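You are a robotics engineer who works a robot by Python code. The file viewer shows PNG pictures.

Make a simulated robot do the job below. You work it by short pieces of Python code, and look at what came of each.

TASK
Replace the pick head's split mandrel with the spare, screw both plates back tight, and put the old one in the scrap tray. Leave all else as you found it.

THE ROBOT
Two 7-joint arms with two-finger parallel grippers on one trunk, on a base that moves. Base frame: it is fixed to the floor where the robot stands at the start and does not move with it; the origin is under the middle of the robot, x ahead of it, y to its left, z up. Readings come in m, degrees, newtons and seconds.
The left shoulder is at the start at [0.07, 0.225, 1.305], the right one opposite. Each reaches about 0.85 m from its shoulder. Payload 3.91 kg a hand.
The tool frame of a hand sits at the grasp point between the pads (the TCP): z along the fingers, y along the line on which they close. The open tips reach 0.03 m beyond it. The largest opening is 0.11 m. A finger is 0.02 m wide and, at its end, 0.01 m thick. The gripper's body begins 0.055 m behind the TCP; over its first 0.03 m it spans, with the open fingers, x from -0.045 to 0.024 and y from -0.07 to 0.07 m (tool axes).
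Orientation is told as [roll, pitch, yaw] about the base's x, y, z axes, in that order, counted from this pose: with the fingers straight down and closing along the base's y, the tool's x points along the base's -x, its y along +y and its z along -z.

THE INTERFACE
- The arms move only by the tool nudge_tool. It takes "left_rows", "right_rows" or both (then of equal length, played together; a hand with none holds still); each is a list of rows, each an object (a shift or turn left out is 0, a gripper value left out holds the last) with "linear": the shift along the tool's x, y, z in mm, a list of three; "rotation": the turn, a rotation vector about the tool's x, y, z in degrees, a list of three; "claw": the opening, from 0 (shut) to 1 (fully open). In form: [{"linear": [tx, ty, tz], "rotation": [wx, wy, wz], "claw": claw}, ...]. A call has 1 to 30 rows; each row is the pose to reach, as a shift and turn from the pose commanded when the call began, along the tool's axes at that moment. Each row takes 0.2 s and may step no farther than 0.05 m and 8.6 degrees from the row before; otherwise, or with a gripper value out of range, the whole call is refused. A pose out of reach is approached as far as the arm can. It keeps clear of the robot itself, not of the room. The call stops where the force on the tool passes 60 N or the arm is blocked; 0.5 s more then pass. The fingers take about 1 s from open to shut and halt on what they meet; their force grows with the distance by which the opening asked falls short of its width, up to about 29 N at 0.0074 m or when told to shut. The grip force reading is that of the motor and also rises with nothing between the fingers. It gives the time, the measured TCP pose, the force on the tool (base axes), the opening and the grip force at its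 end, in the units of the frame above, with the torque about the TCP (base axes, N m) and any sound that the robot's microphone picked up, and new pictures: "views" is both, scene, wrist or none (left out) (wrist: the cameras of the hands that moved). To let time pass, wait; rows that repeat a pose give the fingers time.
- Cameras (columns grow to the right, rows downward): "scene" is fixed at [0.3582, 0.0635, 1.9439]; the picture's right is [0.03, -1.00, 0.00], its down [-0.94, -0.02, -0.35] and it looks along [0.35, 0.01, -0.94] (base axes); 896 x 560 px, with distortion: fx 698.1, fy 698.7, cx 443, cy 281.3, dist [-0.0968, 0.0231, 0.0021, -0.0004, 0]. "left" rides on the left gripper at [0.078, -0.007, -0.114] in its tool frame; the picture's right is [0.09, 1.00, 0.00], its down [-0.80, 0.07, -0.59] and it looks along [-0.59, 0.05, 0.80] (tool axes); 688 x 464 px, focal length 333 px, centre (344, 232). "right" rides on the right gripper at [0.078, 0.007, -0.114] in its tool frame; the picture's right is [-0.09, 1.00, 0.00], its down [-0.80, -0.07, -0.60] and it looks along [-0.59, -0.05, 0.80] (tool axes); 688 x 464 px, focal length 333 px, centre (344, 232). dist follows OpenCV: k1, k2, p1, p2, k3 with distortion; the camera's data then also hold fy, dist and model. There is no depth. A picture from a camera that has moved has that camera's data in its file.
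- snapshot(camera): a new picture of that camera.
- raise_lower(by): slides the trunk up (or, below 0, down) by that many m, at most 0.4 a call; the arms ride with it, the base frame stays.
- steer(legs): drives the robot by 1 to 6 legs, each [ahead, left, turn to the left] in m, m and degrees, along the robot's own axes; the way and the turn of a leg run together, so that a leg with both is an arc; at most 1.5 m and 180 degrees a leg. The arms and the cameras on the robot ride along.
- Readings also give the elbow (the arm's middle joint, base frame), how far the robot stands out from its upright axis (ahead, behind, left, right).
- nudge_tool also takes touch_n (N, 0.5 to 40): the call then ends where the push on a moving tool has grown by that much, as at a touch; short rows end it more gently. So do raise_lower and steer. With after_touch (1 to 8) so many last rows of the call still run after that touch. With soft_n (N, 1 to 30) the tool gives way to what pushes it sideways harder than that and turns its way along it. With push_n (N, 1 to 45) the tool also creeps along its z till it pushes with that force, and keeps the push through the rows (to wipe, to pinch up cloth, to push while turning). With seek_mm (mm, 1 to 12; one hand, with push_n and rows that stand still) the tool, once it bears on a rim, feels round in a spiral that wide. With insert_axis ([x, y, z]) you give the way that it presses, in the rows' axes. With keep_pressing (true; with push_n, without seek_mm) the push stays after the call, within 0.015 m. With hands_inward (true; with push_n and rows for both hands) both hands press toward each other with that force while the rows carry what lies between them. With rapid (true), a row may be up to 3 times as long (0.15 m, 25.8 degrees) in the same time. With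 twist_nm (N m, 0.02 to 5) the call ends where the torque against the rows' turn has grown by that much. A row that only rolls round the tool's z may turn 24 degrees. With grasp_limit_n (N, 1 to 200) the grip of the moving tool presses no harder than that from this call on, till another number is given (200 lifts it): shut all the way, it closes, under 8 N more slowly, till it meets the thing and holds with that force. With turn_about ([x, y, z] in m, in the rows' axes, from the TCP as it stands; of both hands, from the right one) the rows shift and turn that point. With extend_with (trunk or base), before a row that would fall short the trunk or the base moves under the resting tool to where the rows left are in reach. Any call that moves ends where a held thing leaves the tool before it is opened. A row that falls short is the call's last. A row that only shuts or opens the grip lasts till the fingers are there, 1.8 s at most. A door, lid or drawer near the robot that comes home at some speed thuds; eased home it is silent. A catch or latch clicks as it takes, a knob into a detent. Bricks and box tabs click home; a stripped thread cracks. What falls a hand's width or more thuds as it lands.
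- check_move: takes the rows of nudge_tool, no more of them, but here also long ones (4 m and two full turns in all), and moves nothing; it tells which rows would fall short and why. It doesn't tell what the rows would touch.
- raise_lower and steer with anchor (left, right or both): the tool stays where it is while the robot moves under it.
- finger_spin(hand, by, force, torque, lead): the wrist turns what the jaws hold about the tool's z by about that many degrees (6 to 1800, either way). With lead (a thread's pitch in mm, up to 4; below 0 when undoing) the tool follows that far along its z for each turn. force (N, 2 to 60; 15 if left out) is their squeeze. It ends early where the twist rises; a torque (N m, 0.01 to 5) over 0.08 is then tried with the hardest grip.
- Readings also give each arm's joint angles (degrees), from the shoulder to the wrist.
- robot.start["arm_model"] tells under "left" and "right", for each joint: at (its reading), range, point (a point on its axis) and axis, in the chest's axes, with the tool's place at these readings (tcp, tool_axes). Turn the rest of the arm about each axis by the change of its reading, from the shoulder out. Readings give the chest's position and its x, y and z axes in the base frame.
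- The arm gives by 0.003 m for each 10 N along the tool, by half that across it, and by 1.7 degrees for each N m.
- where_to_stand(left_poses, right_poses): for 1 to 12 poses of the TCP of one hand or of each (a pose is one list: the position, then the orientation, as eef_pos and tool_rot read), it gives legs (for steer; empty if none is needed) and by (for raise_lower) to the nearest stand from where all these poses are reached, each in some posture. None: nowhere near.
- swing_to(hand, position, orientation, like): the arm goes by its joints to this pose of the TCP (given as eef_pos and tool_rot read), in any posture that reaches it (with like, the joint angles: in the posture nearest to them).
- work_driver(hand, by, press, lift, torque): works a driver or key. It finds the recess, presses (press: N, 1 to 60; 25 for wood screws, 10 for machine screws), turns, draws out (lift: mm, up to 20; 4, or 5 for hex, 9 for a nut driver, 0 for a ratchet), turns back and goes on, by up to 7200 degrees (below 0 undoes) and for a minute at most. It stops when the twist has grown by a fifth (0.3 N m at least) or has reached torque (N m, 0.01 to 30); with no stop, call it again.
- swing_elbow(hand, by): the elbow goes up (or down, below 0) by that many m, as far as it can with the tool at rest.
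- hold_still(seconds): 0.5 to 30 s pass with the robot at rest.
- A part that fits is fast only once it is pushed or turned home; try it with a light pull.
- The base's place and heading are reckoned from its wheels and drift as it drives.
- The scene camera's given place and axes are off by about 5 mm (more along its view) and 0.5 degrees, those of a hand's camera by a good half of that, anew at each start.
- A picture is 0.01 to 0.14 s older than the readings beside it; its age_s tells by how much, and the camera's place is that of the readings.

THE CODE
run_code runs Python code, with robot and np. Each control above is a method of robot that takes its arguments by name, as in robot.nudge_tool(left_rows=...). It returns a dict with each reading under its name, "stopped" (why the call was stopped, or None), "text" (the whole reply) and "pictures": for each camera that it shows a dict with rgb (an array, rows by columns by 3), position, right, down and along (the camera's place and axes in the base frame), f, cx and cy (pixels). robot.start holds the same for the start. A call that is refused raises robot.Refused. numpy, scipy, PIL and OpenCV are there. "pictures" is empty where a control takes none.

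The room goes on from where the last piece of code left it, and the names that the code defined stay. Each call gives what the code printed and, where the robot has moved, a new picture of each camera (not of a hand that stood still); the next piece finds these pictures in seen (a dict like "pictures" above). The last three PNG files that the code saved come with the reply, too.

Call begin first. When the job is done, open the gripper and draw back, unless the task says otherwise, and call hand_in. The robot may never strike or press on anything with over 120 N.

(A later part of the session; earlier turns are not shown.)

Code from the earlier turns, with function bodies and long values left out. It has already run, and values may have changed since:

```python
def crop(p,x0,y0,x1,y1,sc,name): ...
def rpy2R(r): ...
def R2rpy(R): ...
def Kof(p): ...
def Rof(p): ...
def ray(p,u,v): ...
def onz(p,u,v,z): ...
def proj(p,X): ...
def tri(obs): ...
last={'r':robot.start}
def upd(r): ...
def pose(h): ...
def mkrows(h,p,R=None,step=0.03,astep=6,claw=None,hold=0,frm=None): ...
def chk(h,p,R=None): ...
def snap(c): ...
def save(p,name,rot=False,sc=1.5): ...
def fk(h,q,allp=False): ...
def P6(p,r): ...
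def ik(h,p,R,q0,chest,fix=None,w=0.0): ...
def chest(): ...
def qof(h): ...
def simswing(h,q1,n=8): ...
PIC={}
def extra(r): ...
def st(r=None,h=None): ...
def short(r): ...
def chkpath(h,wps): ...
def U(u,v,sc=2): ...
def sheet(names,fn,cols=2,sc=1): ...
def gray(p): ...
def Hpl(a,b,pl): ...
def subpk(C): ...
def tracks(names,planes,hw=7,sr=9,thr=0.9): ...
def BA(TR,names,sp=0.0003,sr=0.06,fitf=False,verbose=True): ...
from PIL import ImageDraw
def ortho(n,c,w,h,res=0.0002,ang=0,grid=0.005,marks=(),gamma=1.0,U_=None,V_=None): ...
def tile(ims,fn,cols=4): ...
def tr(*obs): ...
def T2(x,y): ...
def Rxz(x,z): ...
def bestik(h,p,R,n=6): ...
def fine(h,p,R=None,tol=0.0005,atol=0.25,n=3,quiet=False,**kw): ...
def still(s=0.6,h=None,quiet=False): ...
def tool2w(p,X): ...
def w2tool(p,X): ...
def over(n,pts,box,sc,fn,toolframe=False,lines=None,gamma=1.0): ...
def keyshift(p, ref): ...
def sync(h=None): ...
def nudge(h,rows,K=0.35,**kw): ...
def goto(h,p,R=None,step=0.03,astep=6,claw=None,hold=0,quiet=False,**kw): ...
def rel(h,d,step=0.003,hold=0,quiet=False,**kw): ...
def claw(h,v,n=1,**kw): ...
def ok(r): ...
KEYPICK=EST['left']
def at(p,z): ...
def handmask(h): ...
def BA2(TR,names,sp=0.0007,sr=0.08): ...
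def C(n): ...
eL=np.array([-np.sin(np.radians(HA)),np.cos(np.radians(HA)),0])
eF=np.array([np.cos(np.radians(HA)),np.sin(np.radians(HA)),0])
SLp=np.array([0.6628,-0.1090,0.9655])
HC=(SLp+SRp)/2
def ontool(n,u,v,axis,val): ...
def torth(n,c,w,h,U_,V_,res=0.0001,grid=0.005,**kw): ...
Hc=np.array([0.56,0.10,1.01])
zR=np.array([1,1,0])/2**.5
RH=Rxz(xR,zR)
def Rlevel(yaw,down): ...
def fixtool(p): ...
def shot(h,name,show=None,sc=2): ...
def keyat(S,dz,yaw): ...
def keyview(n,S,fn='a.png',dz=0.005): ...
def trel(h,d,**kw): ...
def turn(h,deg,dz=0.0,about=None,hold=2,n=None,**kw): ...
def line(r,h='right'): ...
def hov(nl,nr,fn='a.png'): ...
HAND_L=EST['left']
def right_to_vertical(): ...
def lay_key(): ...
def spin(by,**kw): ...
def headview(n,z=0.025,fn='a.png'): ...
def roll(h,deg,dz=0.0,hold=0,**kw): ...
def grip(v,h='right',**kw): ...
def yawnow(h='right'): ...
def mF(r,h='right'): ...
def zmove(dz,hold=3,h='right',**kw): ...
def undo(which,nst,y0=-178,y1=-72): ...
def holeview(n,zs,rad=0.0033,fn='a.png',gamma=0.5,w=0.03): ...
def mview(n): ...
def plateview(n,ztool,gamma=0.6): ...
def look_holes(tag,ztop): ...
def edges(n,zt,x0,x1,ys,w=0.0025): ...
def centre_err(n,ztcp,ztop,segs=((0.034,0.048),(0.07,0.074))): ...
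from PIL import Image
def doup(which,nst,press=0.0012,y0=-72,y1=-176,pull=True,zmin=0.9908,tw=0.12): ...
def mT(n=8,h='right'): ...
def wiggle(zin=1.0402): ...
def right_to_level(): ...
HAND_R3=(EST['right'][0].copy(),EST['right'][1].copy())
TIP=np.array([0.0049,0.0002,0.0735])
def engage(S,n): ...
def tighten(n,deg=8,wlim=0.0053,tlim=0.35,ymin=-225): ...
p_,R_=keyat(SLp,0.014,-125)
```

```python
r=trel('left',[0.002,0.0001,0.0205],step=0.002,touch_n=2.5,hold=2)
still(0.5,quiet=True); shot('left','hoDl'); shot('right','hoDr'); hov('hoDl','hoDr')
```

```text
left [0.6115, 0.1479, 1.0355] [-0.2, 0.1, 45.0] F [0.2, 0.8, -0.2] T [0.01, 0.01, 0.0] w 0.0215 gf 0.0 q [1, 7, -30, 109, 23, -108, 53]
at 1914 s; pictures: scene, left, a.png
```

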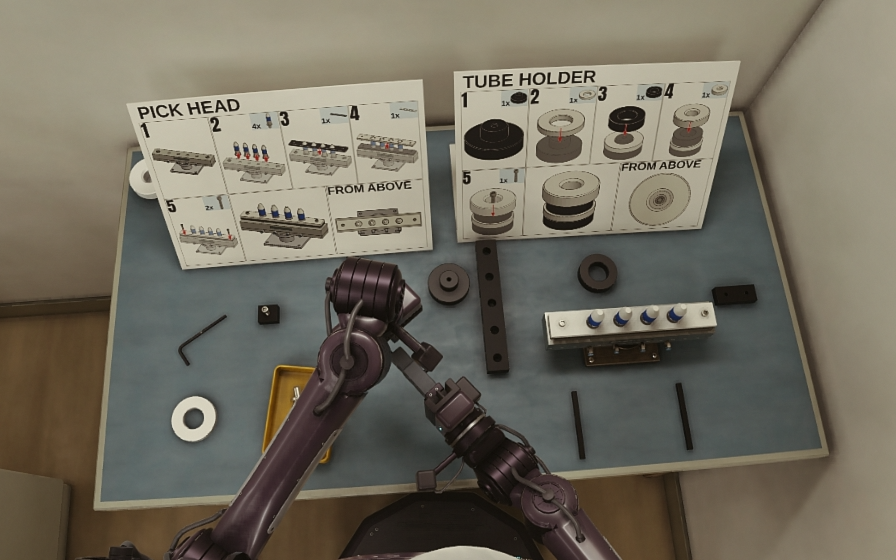

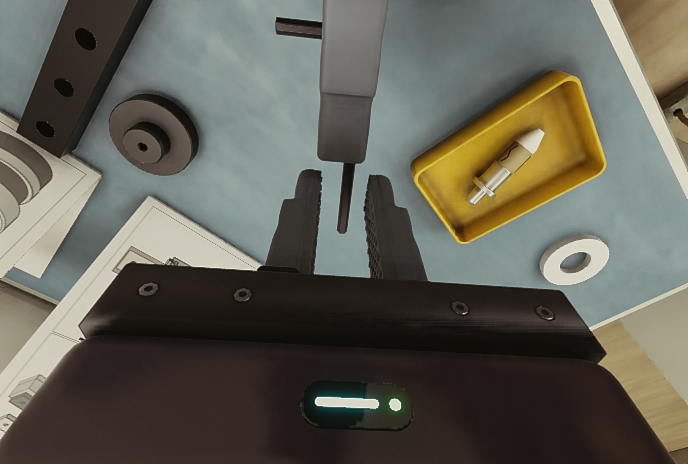

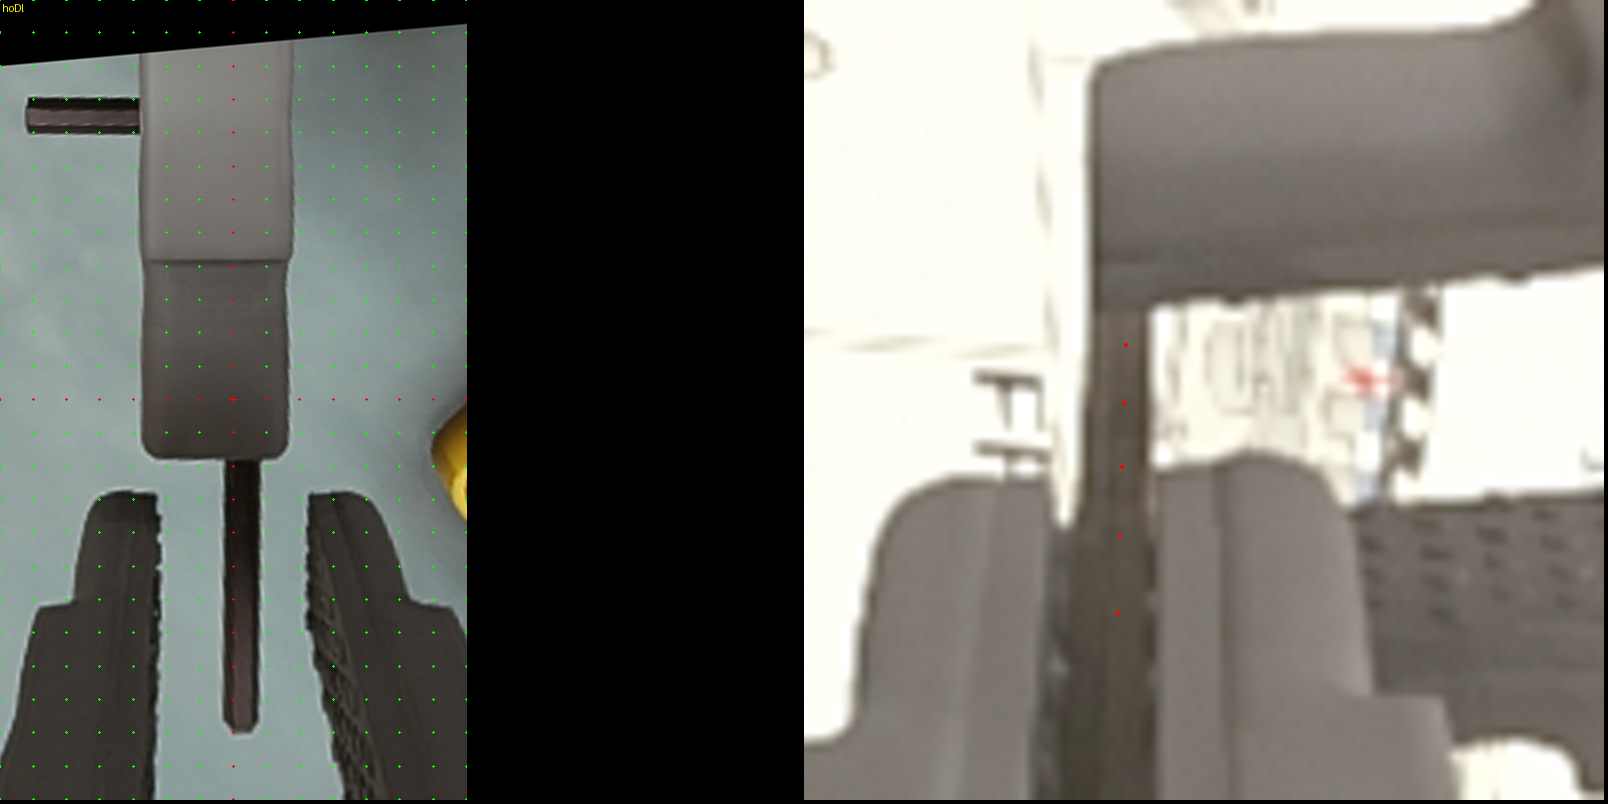

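```python
r=trel('left',[0.0,0.001,0.0005],hold=2,K=0)
r=claw('left',0.0,grasp_limit_n=200); st(r,'right')
r=claw('right',0.25)
r=goto('right',Hc-0.07*zR,RH,step=0.008,quiet=True)
print(right_to_vertical())
still(0.5,quiet=True); shot('left','kp3')
torth('kp3',[0.02,0,0.028],0.08,0.13,[0,1,0],[1,0,0],res=0.00015).save('a.png')
```

```text
left [0.6107, 0.1481, 1.036] [-0.2, 0.1, 45.0] F [-0.6, -0.2, -0.3] T [0.0, -0.01, -0.01] w 0.0215 gf 0.0 q [1, 7, -30, 109, 23, -107, 53]
left [0.6106, 0.1474, 1.0368] [-0.2, 0.2, 45.0] F [0.3, 0.5, 0.6] T [0.02, -0.01, -0.02] w 0.0047 gf 29.0 q [1, 7, -30, 109, 23, -108, 53]
right [0.5779, 0.11, 1.0078] [90.2, -0.2, -45.0] F [-0.6, 1.2, -0.6] T [0.01, -0.04, 0.02] w 0.0045 gf 29.1 q [-21, 12, -33, 92, -11, 22, 84]
right [0.5789, 0.1078, 1.0075] [90.2, -0.2, -45.0] F [0.3, 0.0, 0.5] T [0.02, -0.01, 0.02] w 0.0278 gf 0.1 q [-22, 12, -33, 92, -11, 22, 84]
right [0.5895, -0.1278, 1.051] [0.0, 0.0, -99.9] F [-0.4, 1.4, -0.4] T [-0.01, 0.01, -0.01] w 0.0278 gf 0.1 q [-2, 20, -29, 117, 48, -112, 85]
True
at 1927 s; pictures: scene, right, left, a.png
```

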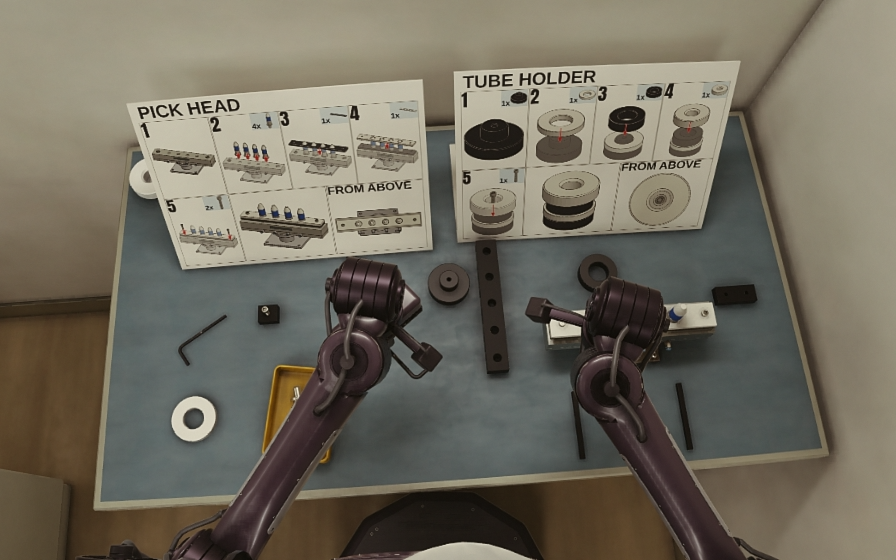

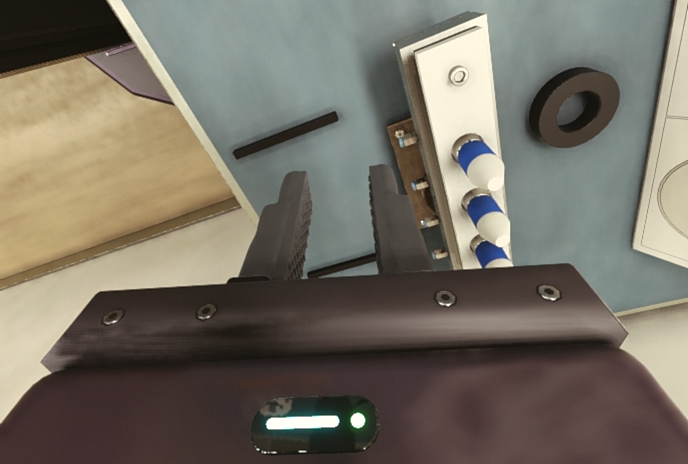

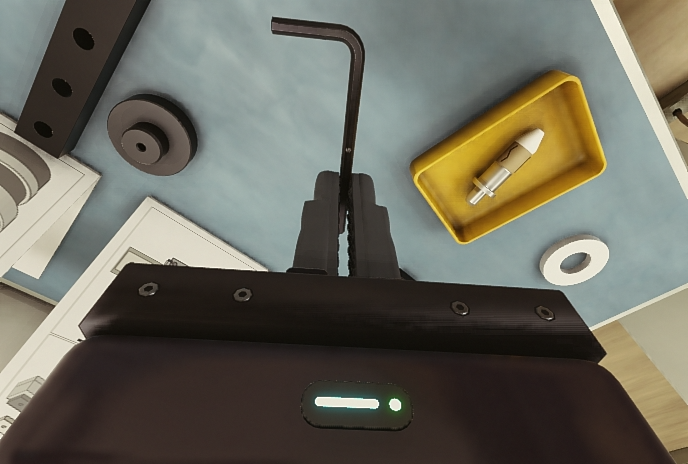

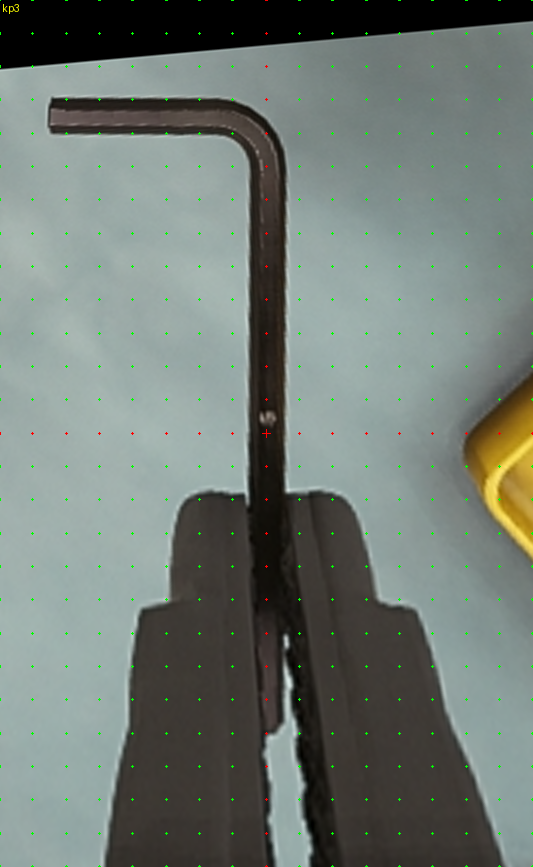

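```python
r=lay_key()
if not r['stopped']:
    r=rel('left',[0,0,-0.003],step=0.0005,touch_n=2.5)
print(mF(r,'left'))
if r['stopped']:
    r=claw('left',0.2)
    r=rel('left',[0,0,0.02],step=0.004)
    still(0.5,quiet=True); shot('left','kp4')
    r=goto('left',KEYPICK[0]+[0,0,0.09],[0,0,100],step=0.015,astep=5,quiet=True)
    r=goto('left',[0.56,0.36,1.04],[0,0,70],step=0.02)
```

```text
left [0.6046, 0.1475, 0.9817] [0.0, -0.2, 90.0] F [0.7, -0.2, -0.2] T [0.0, -0.01, 0.01] w 0.0047 gf 29.2 q [0, 8, -35, 102, 41, -100, 85]
left [0.6021, 0.147, 0.9104] [-0.1, 0.1, 138.9] F [0.0, 0.2, 0.1] T [0.01, 0.02, -0.01] w 0.0047 gf 29.1 q [-2, -5, -28, 87, 58, -84, 108]
left [0.6038, 0.1474, 0.8984] [0.0, -0.1, 138.7] F [-0.8, 0.8, -0.2] T [0.02, 0.02, -0.02] w 0.0047 gf 29.3 q [-3, -7, -24, 84, 56, -80, 108]
left [0.6031, 0.1472, 0.892] [-0.1, 0.3, 138.7] F [-0.6, 0.5, -0.3] T [-0.01, 0.01, -0.02] w 0.0047 gf 28.9 q [-3, -7, -24, 84, 51, -80, 111]
  >> stopped in row 17 (left hand): the force on the tool changed by as much as was asked; the commanded pose now lies on the row's line, as far along as the tool got
[-0.6  0.5 -0.3]
left [0.6029, 0.1469, 0.8918] [-0.1, 0.3, 138.7] F [-0.2, 0.1, -0.3] T [0.02, -0.06, -0.01] w 0.0211 gf 0.1 q [-3, -7, -24, 84, 51, -80, 111]
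left [0.6021, 0.1478, 0.9118] [-0.1, 0.3, 138.7] F [1.0, -0.6, 0.9] T [-0.02, -0.03, 0.02] w 0.0211 gf 0.1 q [-2, -4, -28, 88, 55, -84, 111]
left [0.5618, 0.3608, 1.04] [-0.2, 0.3, 69.9] F [-0.2, -0.1, -0.3] T [0.0, 0.03, 0.0] w 0.0211 gf 0.1 q [-16, 8, 5, 120, 32, -108, 37]
at 1945 s; pictures: scene, left
```

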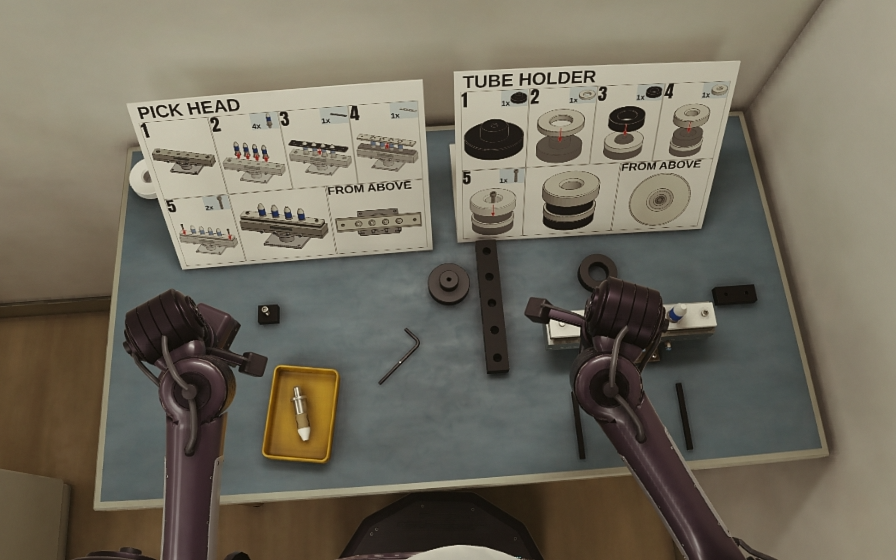

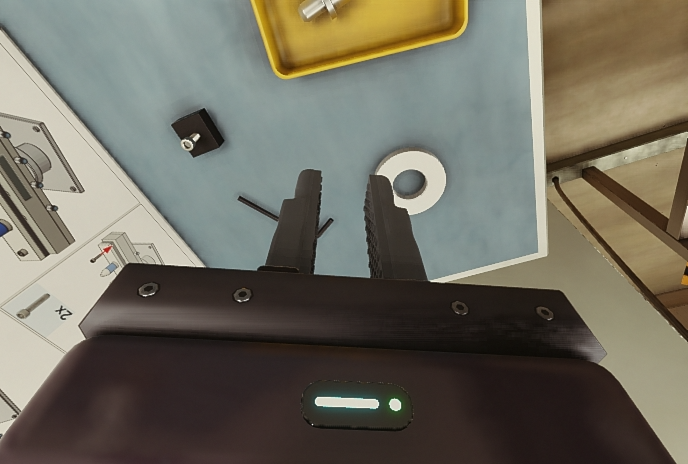

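```python
print([(k,v['hand']) for k,v in PIC.items()][:60])
r=goto('right',[0.58,-0.22,1.05],[0,0,-150],step=0.02,claw=0.9,quiet=True)
r=goto('right',[0.55,-0.228,1.03],[0,0,-174],step=0.02,quiet=True); st(r,'right')
still(0.5,quiet=True); p=shot('right','fin1')
Image.fromarray(np.asarray(p['rgb']).astype(np.uint8)).resize((1376,928),Image.BICUBIC).save('a.png')
```

```text
[('h0', 'right'), ('h1', 'right'), ('c0', 'right'), ('c1', 'right'), ('c2', 'right'), ('c3', 'right'), ('c4', 'right'), ('c5', 'right'), ('c6', 'right'), ('d0', 'left'), ('d1', 'left'), ('d2', 'left'), ('d3', 'left'), ('d4', 'left'), ('d5', 'left'), ('d6', 'left'), ('d7', 'left'), ('d8', 'left'), ('d9', 'left'), ('e0', 'left'), ('e1', 'left'), ('e2', 'left'), ('t0', 'left'), ('t1', 'left'), ('e3', 'left'), ('e4', 'left'), ('e5', 'left'), ('f0', 'right'), ('f1', 'right'), ('f2', 'right'), ('f3', 'right'), ('f4', 'right'), ('f5', 'right'), ('g0', 'right'), ('g1', 'right'), ('g2', 'right'), ('g3', 'right'), ('g4', 'right'), ('g5', 'right'), ('k0', 'right'), ('k1', 'left'), ('k2', 'right'), ('k3', 'left'), ('k4', 'right'), ('k5', 'left'), ('k6', 'left'), ('k7', 'left'), ('k8', 'right'), ('m0', 'right'), ('m1', 'right'), ('m2', 'right'), ('m3', 'right'), ('m4', 'right'), ('m5', 'right'), ('k9', 'right'), ('k10', 'left'), ('k11', 'left'), ('k12', 'right'), ('k13', 'left'), ('b0', 'right')]
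right [0.5512, -0.2261, 1.0293] [-0.1, 0.3, -174.0] F [0.4, -0.2, 0.1] T [-0.02, -0.02, -0.01] w 0.0992 gf 0.0 q [-14, 23, -14, 119, 64, -110, 132]
at 1949 s; pictures: scene, right, a.png
```

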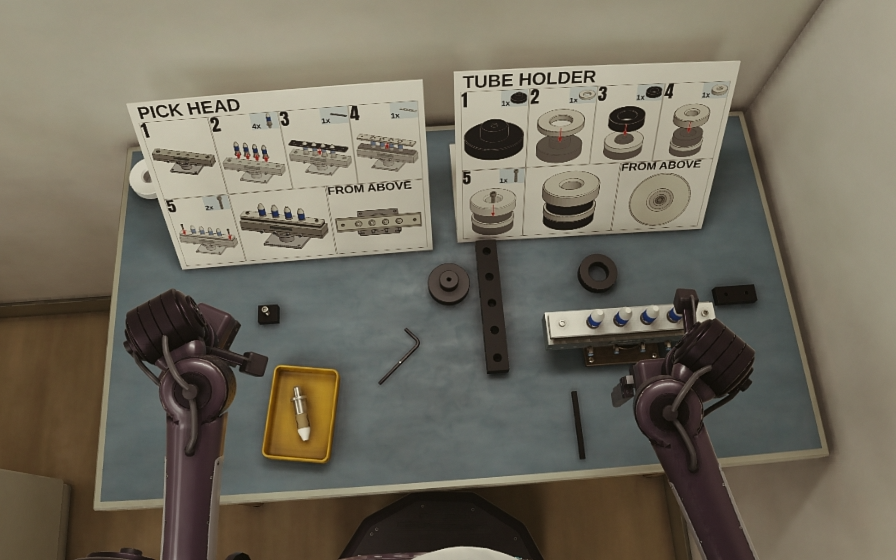

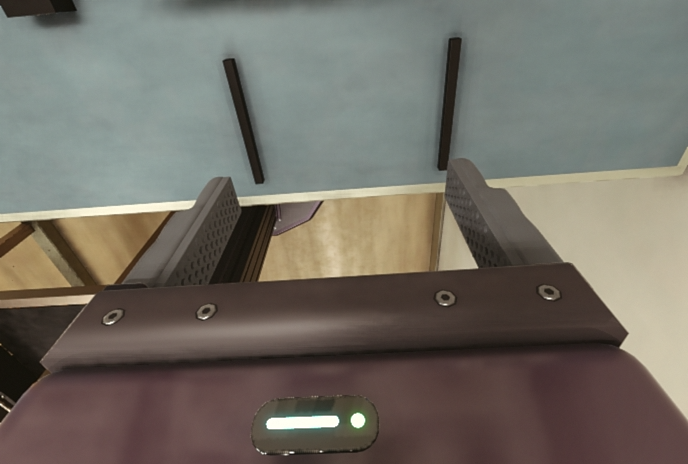

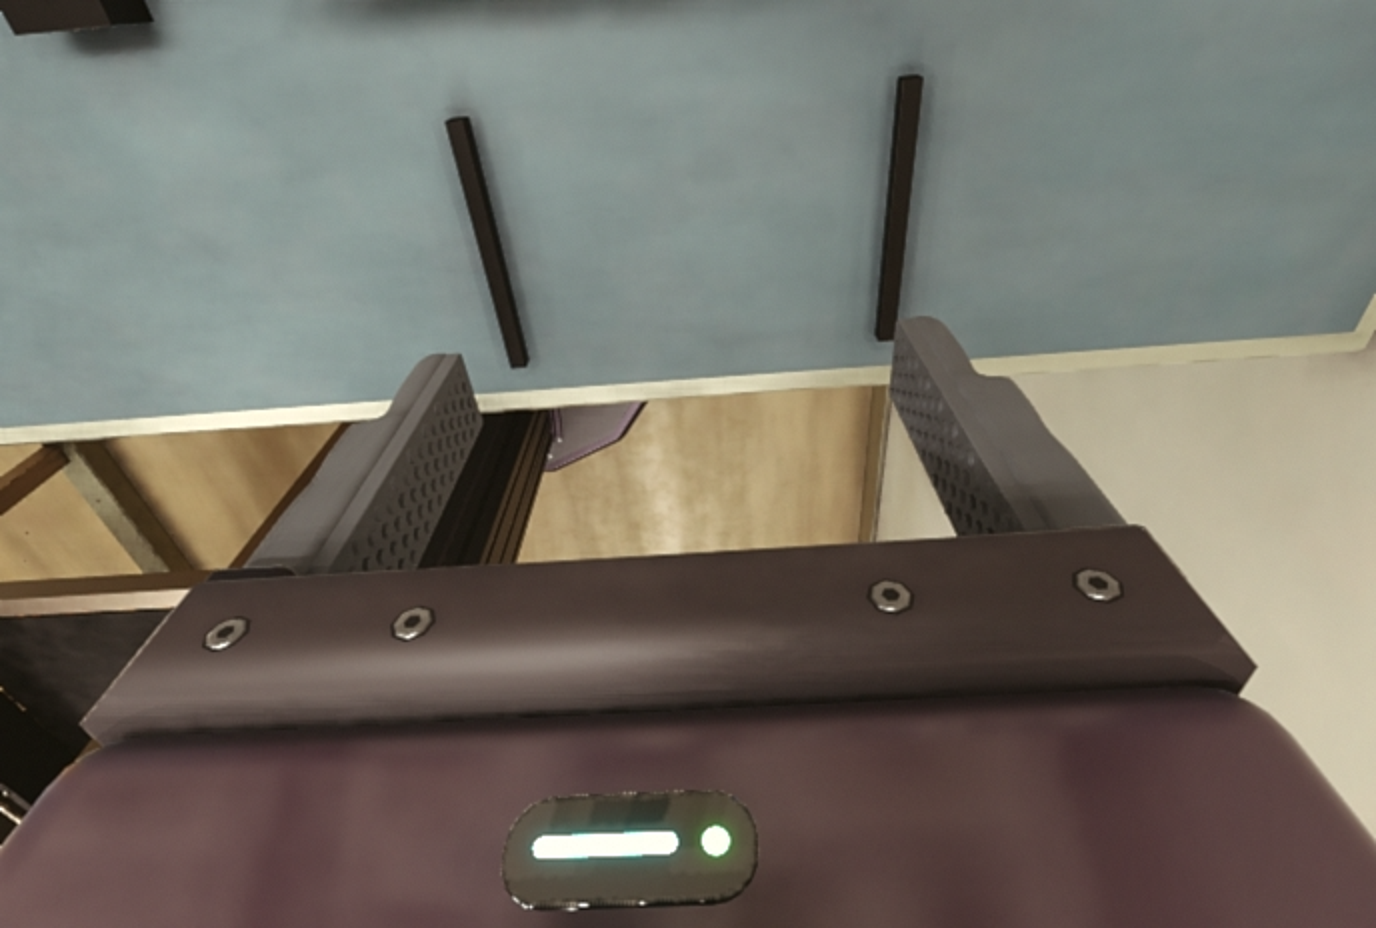

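```python
names=['h0','h1','f0','f1','f2','f3','f4','f5','g0','g1','g2','g3','g4','g5']
for n_ in names: print(n_,np.round(PIC[n_]['tcp'],3),np.round(R2rpy(PIC[n_]['Rt']),0))
ims=[]
for n_ in names:
    im=Image.fromarray(np.asarray(PIC[n_]['rgb']).astype(np.uint8)[:300]).resize((458,200)); ImageDraw.Draw(im).text((4,4),n_,fill=(255,0,0)); ims.append(im)
W=Image.new('RGB',(458*3,200*5))
for i,im in enumerate(ims): W.paste(im,(458*(i%3),200*(i//3)))
W.save('a.png')
```

```text
h0 [ 0.643 -0.267  1.128] [ -0. -26.   1.]
h1 [ 0.685 -0.323  1.002] [ -0.  -0. -84.]
f0 [ 0.679 -0.276  0.983] [-0.  0. 96.]
f1 [ 0.687 -0.325  0.986] [ 0. -0. 96.]
f2 [ 0.673 -0.226  0.98 ] [ 0. -0. 96.]
f3 [ 0.662 -0.109  0.985] [ 0.  0. 96.]
f4 [ 0.657 -0.061  0.985] [-0. -0. 96.]
f5 [ 0.657 -0.062  1.039] [ 0.  0. 96.]
g0 [ 0.54 -0.22  0.94] [-0.  0. -0.]
g1 [ 0.561 -0.221  1.048] [ -0.   0. -84.]
g2 [ 0.666 -0.152  1.05 ] [  0.   0. -84.]
g3 [ 0.674 -0.232  1.052] [ -0.   0. -84.]
g4 [ 0.687 -0.355  1.04 ] [ -0.   0. -84.]
g5 [ 0.745 -0.401  1.041] [ -0.   0. -84.]
at 1949 s; pictures: a.png
```

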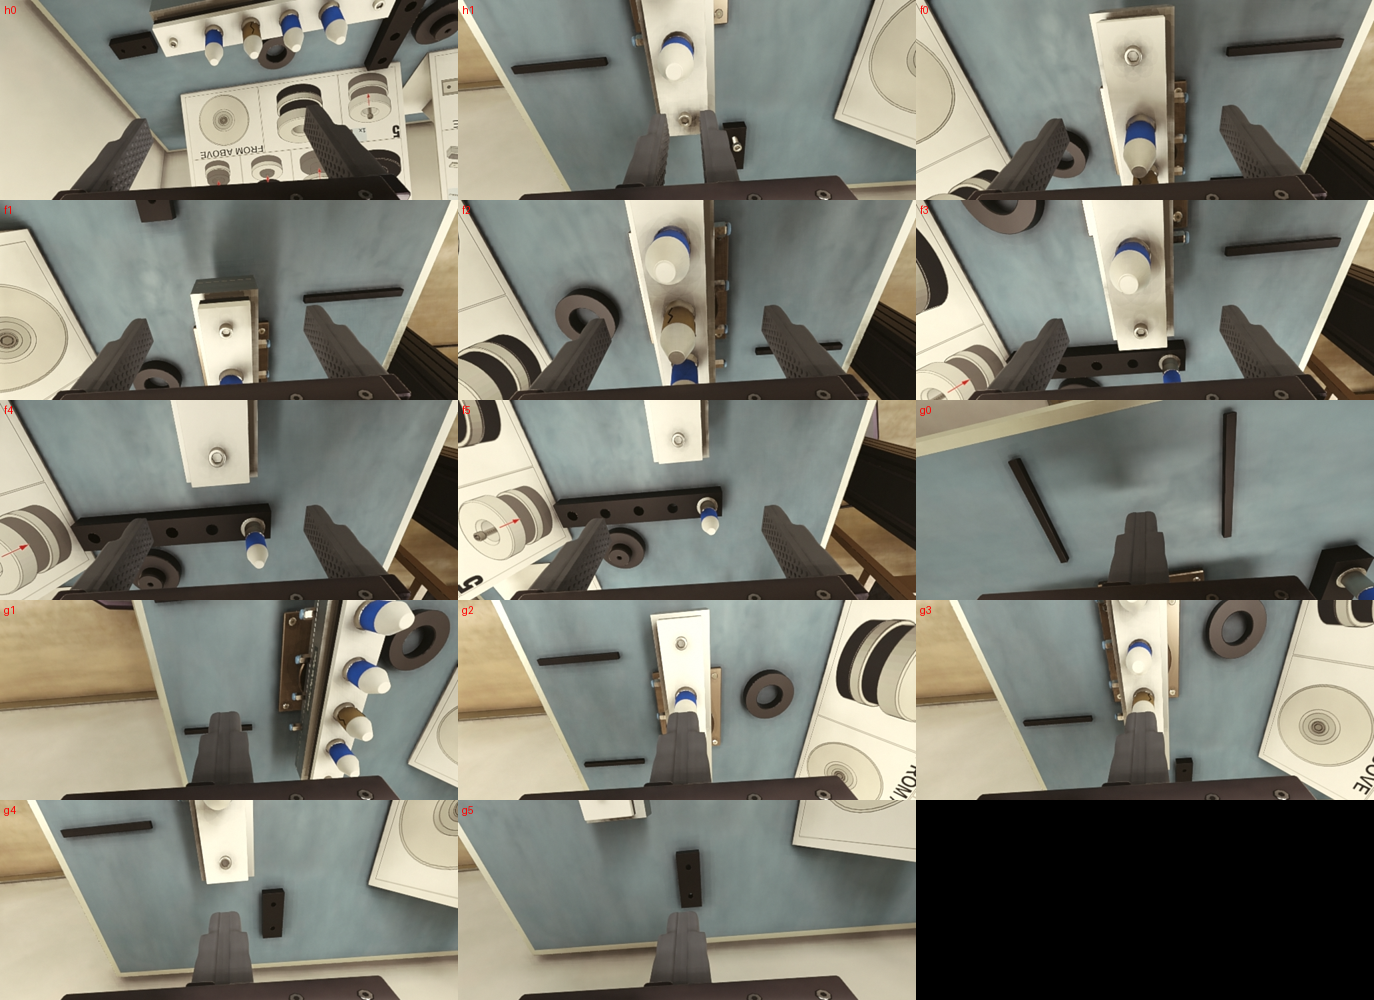

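```python
r=goto('right',[0.561,-0.221,1.048],[0,0,-84],step=0.02,quiet=True); still(0.5,quiet=True); shot('right','fin2')
r=goto('right',[0.60,-0.221,1.05],[0,0,-160],step=0.02,quiet=True)
r=goto('right',at(HC+0.02*eF,1.05),[0,0,-174],step=0.02,quiet=True); st(r,'right'); still(0.5,quiet=True); shot('right','fin3')
i1=ortho('g1',at(HC,0.955),0.27,0.11,0.0002,U_=-eL,V_=[0,0,1],grid=0)
i2=ortho('fin2',at(HC,0.955),0.27,0.11,0.0002,U_=-eL,V_=[0,0,1],grid=0)
W=Image.new('RGB',(i1.width,i1.height*2)); W.paste(i1,(0,0)); W.paste(i2,(0,i1.height)); W.save('a.png')
Image.fromarray(np.asarray(PIC['fin3']['rgb']).astype(np.uint8)[:290]).resize((1720,725),Image.BICUBIC).save('b.png')
```

```text
right [0.6939, -0.2138, 1.0512] [0.2, 0.1, -174.0] F [0.6, 0.0, -0.5] T [0.03, -0.02, -0.01] w 0.0992 gf 0.1 q [14, 16, -17, 95, 56, -113, 134]
at 1958 s; pictures: scene, right, a.png, b.png
```

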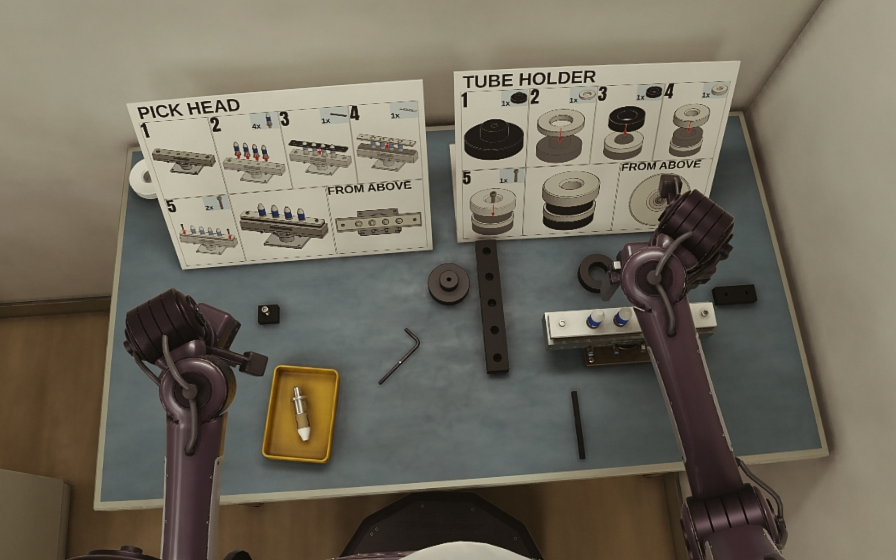

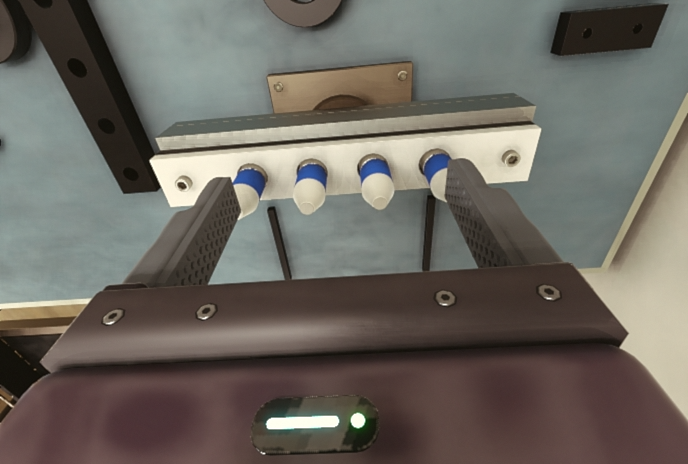

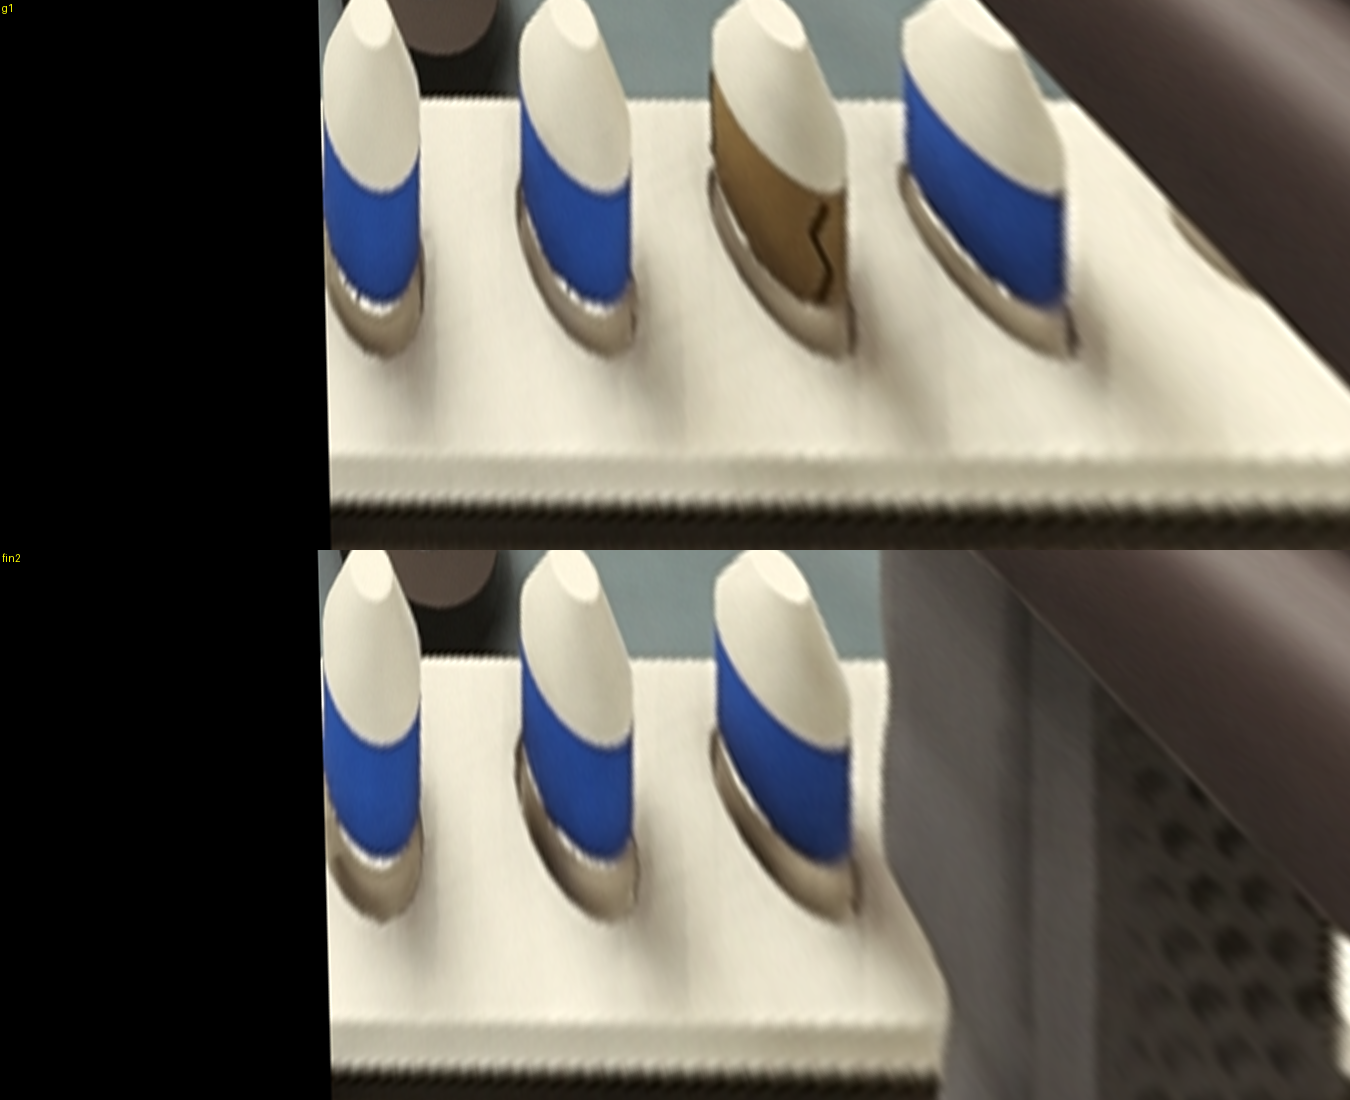

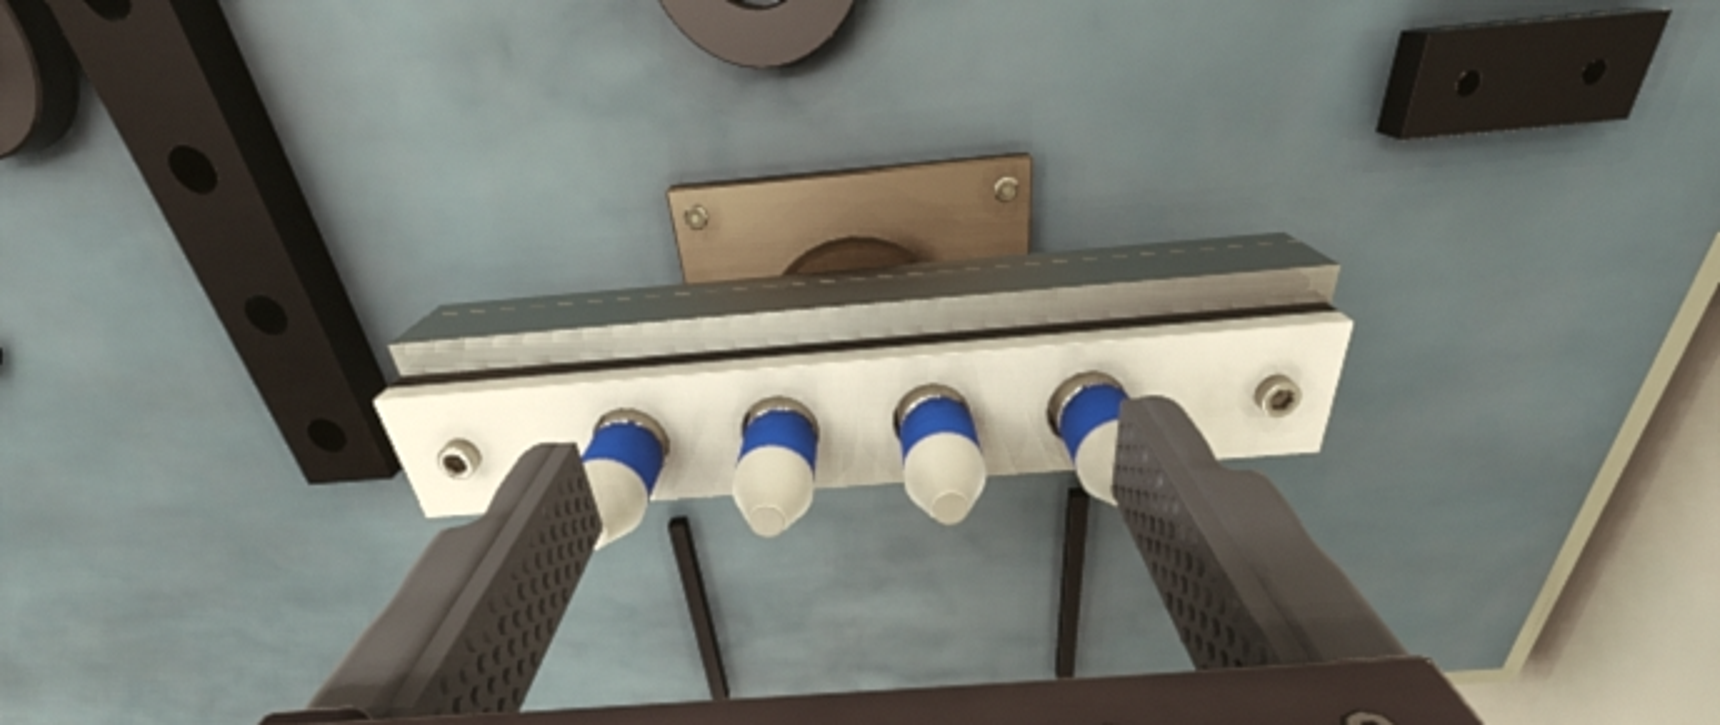

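```python
r=goto('right',[0.60,-0.24,1.055],[0,0,-150],step=0.02,quiet=True)
r=goto('right',[0.52,-0.33,1.05],[0,0,-110],step=0.02,claw=1.0)
r=goto('left',[0.52,0.40,1.05],[0,0,70],step=0.02,claw=1.0)
still(1.5); p=shot('scene','finS')
print([k for k,v in PIC.items() if v['hand']=='scene'])
s0=dict(robot.start['pictures']['scene']); s0['hand']='scene'; PIC['S00']=s0
try:
    i1=ortho('S00',[0.72,0.05,0.865],1.3,0.62,0.001,grid=0); i2=ortho('finS',[0.72,0.05,0.865],1.3,0.62,0.001,grid=0)
    W=Image.new('RGB',(i1.width,i1.height*2)); W.paste(i1,(0,0)); W.paste(i2,(0,i1.height)); W.save('a.png')
except Exception as e:
    print(e); Image.fromarray(np.asarray(s0['rgb']).astype(np.uint8)).save('a.png')
```

```text
right [0.5188, -0.3318, 1.0488] [0.1, 0.0, -109.7] F [0.6, 1.4, 0.5] T [-0.02, -0.02, 0.02] w 0.1099 gf 0.0 q [-20, 11, 15, 122, 47, -111, 54]
left [0.5198, 0.4012, 1.0514] [0.2, 0.0, 69.8] F [0.1, 0.5, 0.0] T [0.01, 0.03, 0.01] w 0.1098 gf 0.1 q [-21, 5, 14, 126, 32, -109, 28]
left [0.5196, 0.401, 1.0513] [0.2, 0.0, 69.8] F [-0.4, -0.5, -0.9] T [0.01, 0.01, 0.0] w 0.1098 gf 0.1 q [-21, 5, 14, 125, 32, -109, 28]
right [0.519, -0.3318, 1.05] [0.0, -0.1, -109.8] F [0.2, -0.2, 0.0] T [-0.03, -0.01, 0.02] w 0.1099 gf 0.1 q [-20, 12, 14, 122, 47, -111, 54]
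['sc1', 's.png', 'finS']
at 1964 s; pictures: scene, right, left, a.png
```

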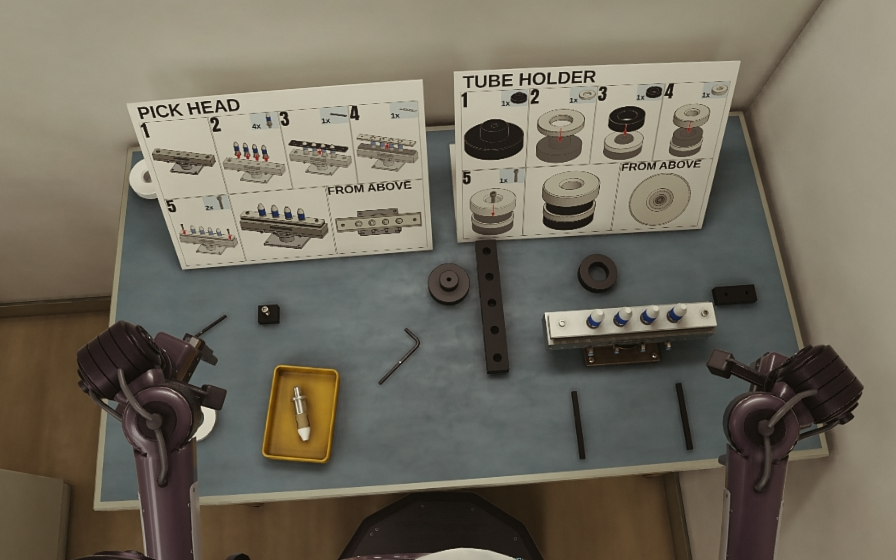

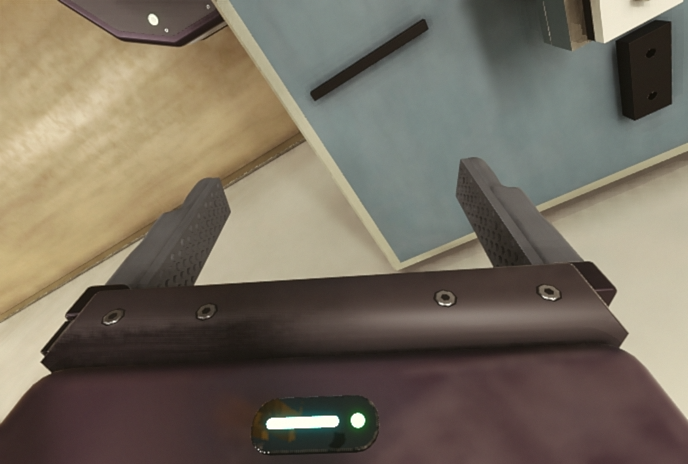

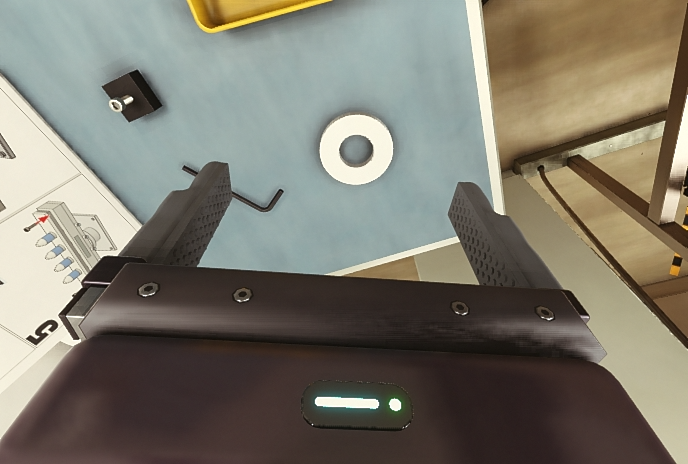

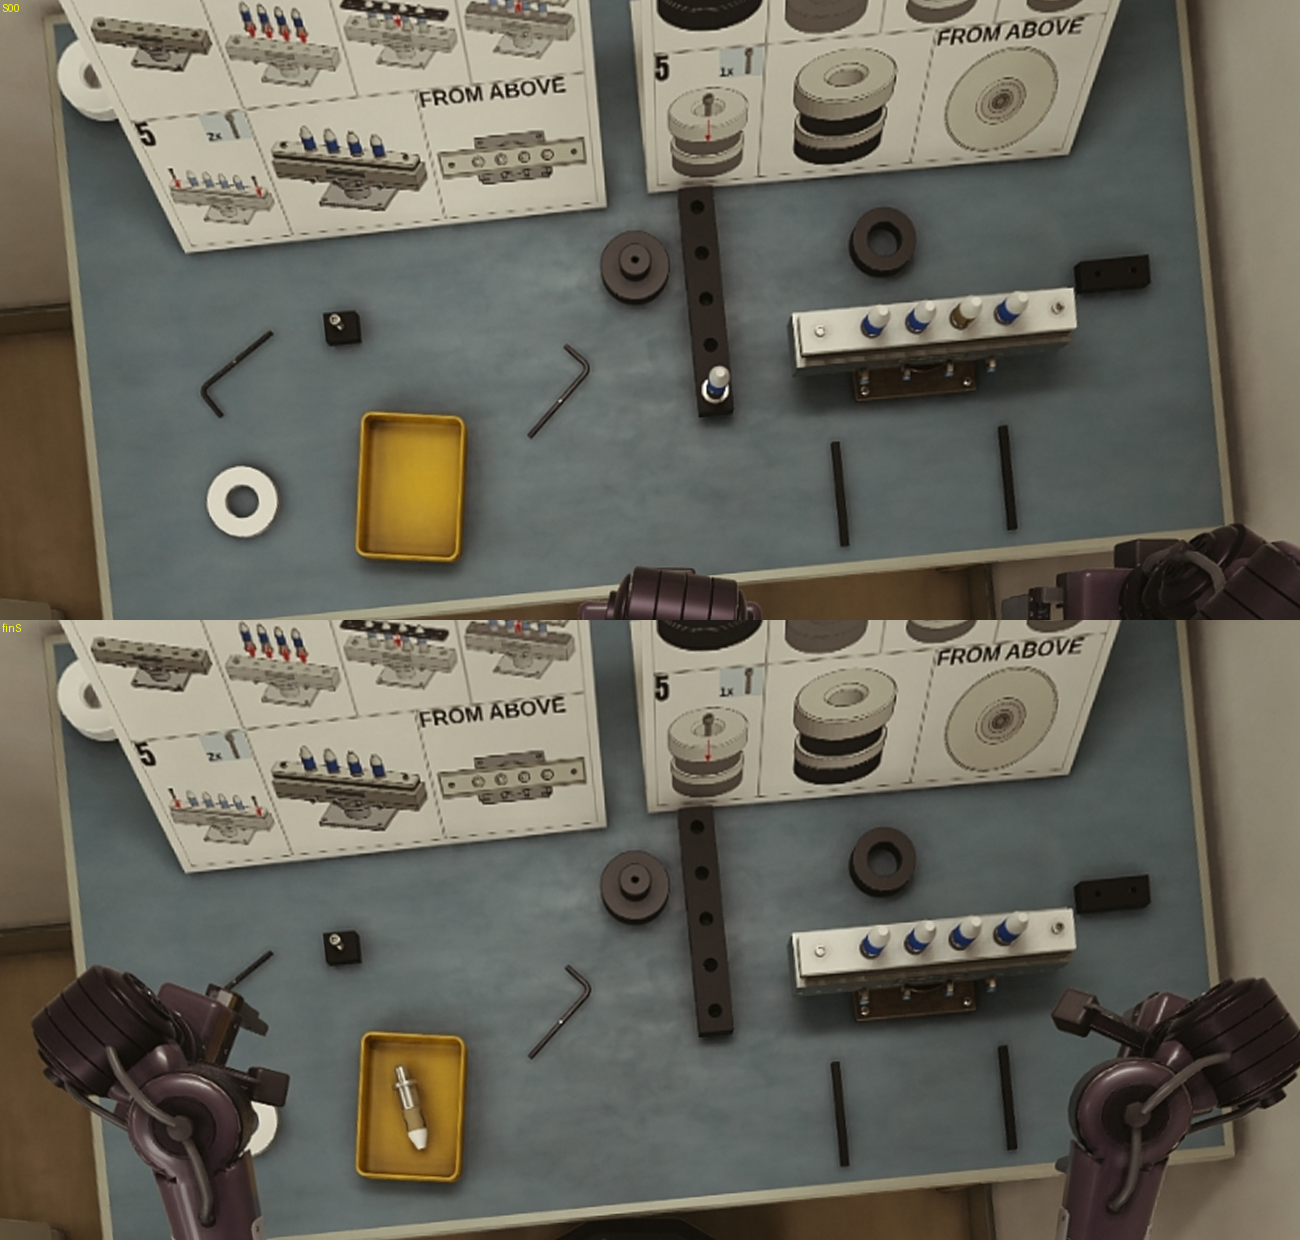

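Request:
hand_in()

```text
Handed in.
```

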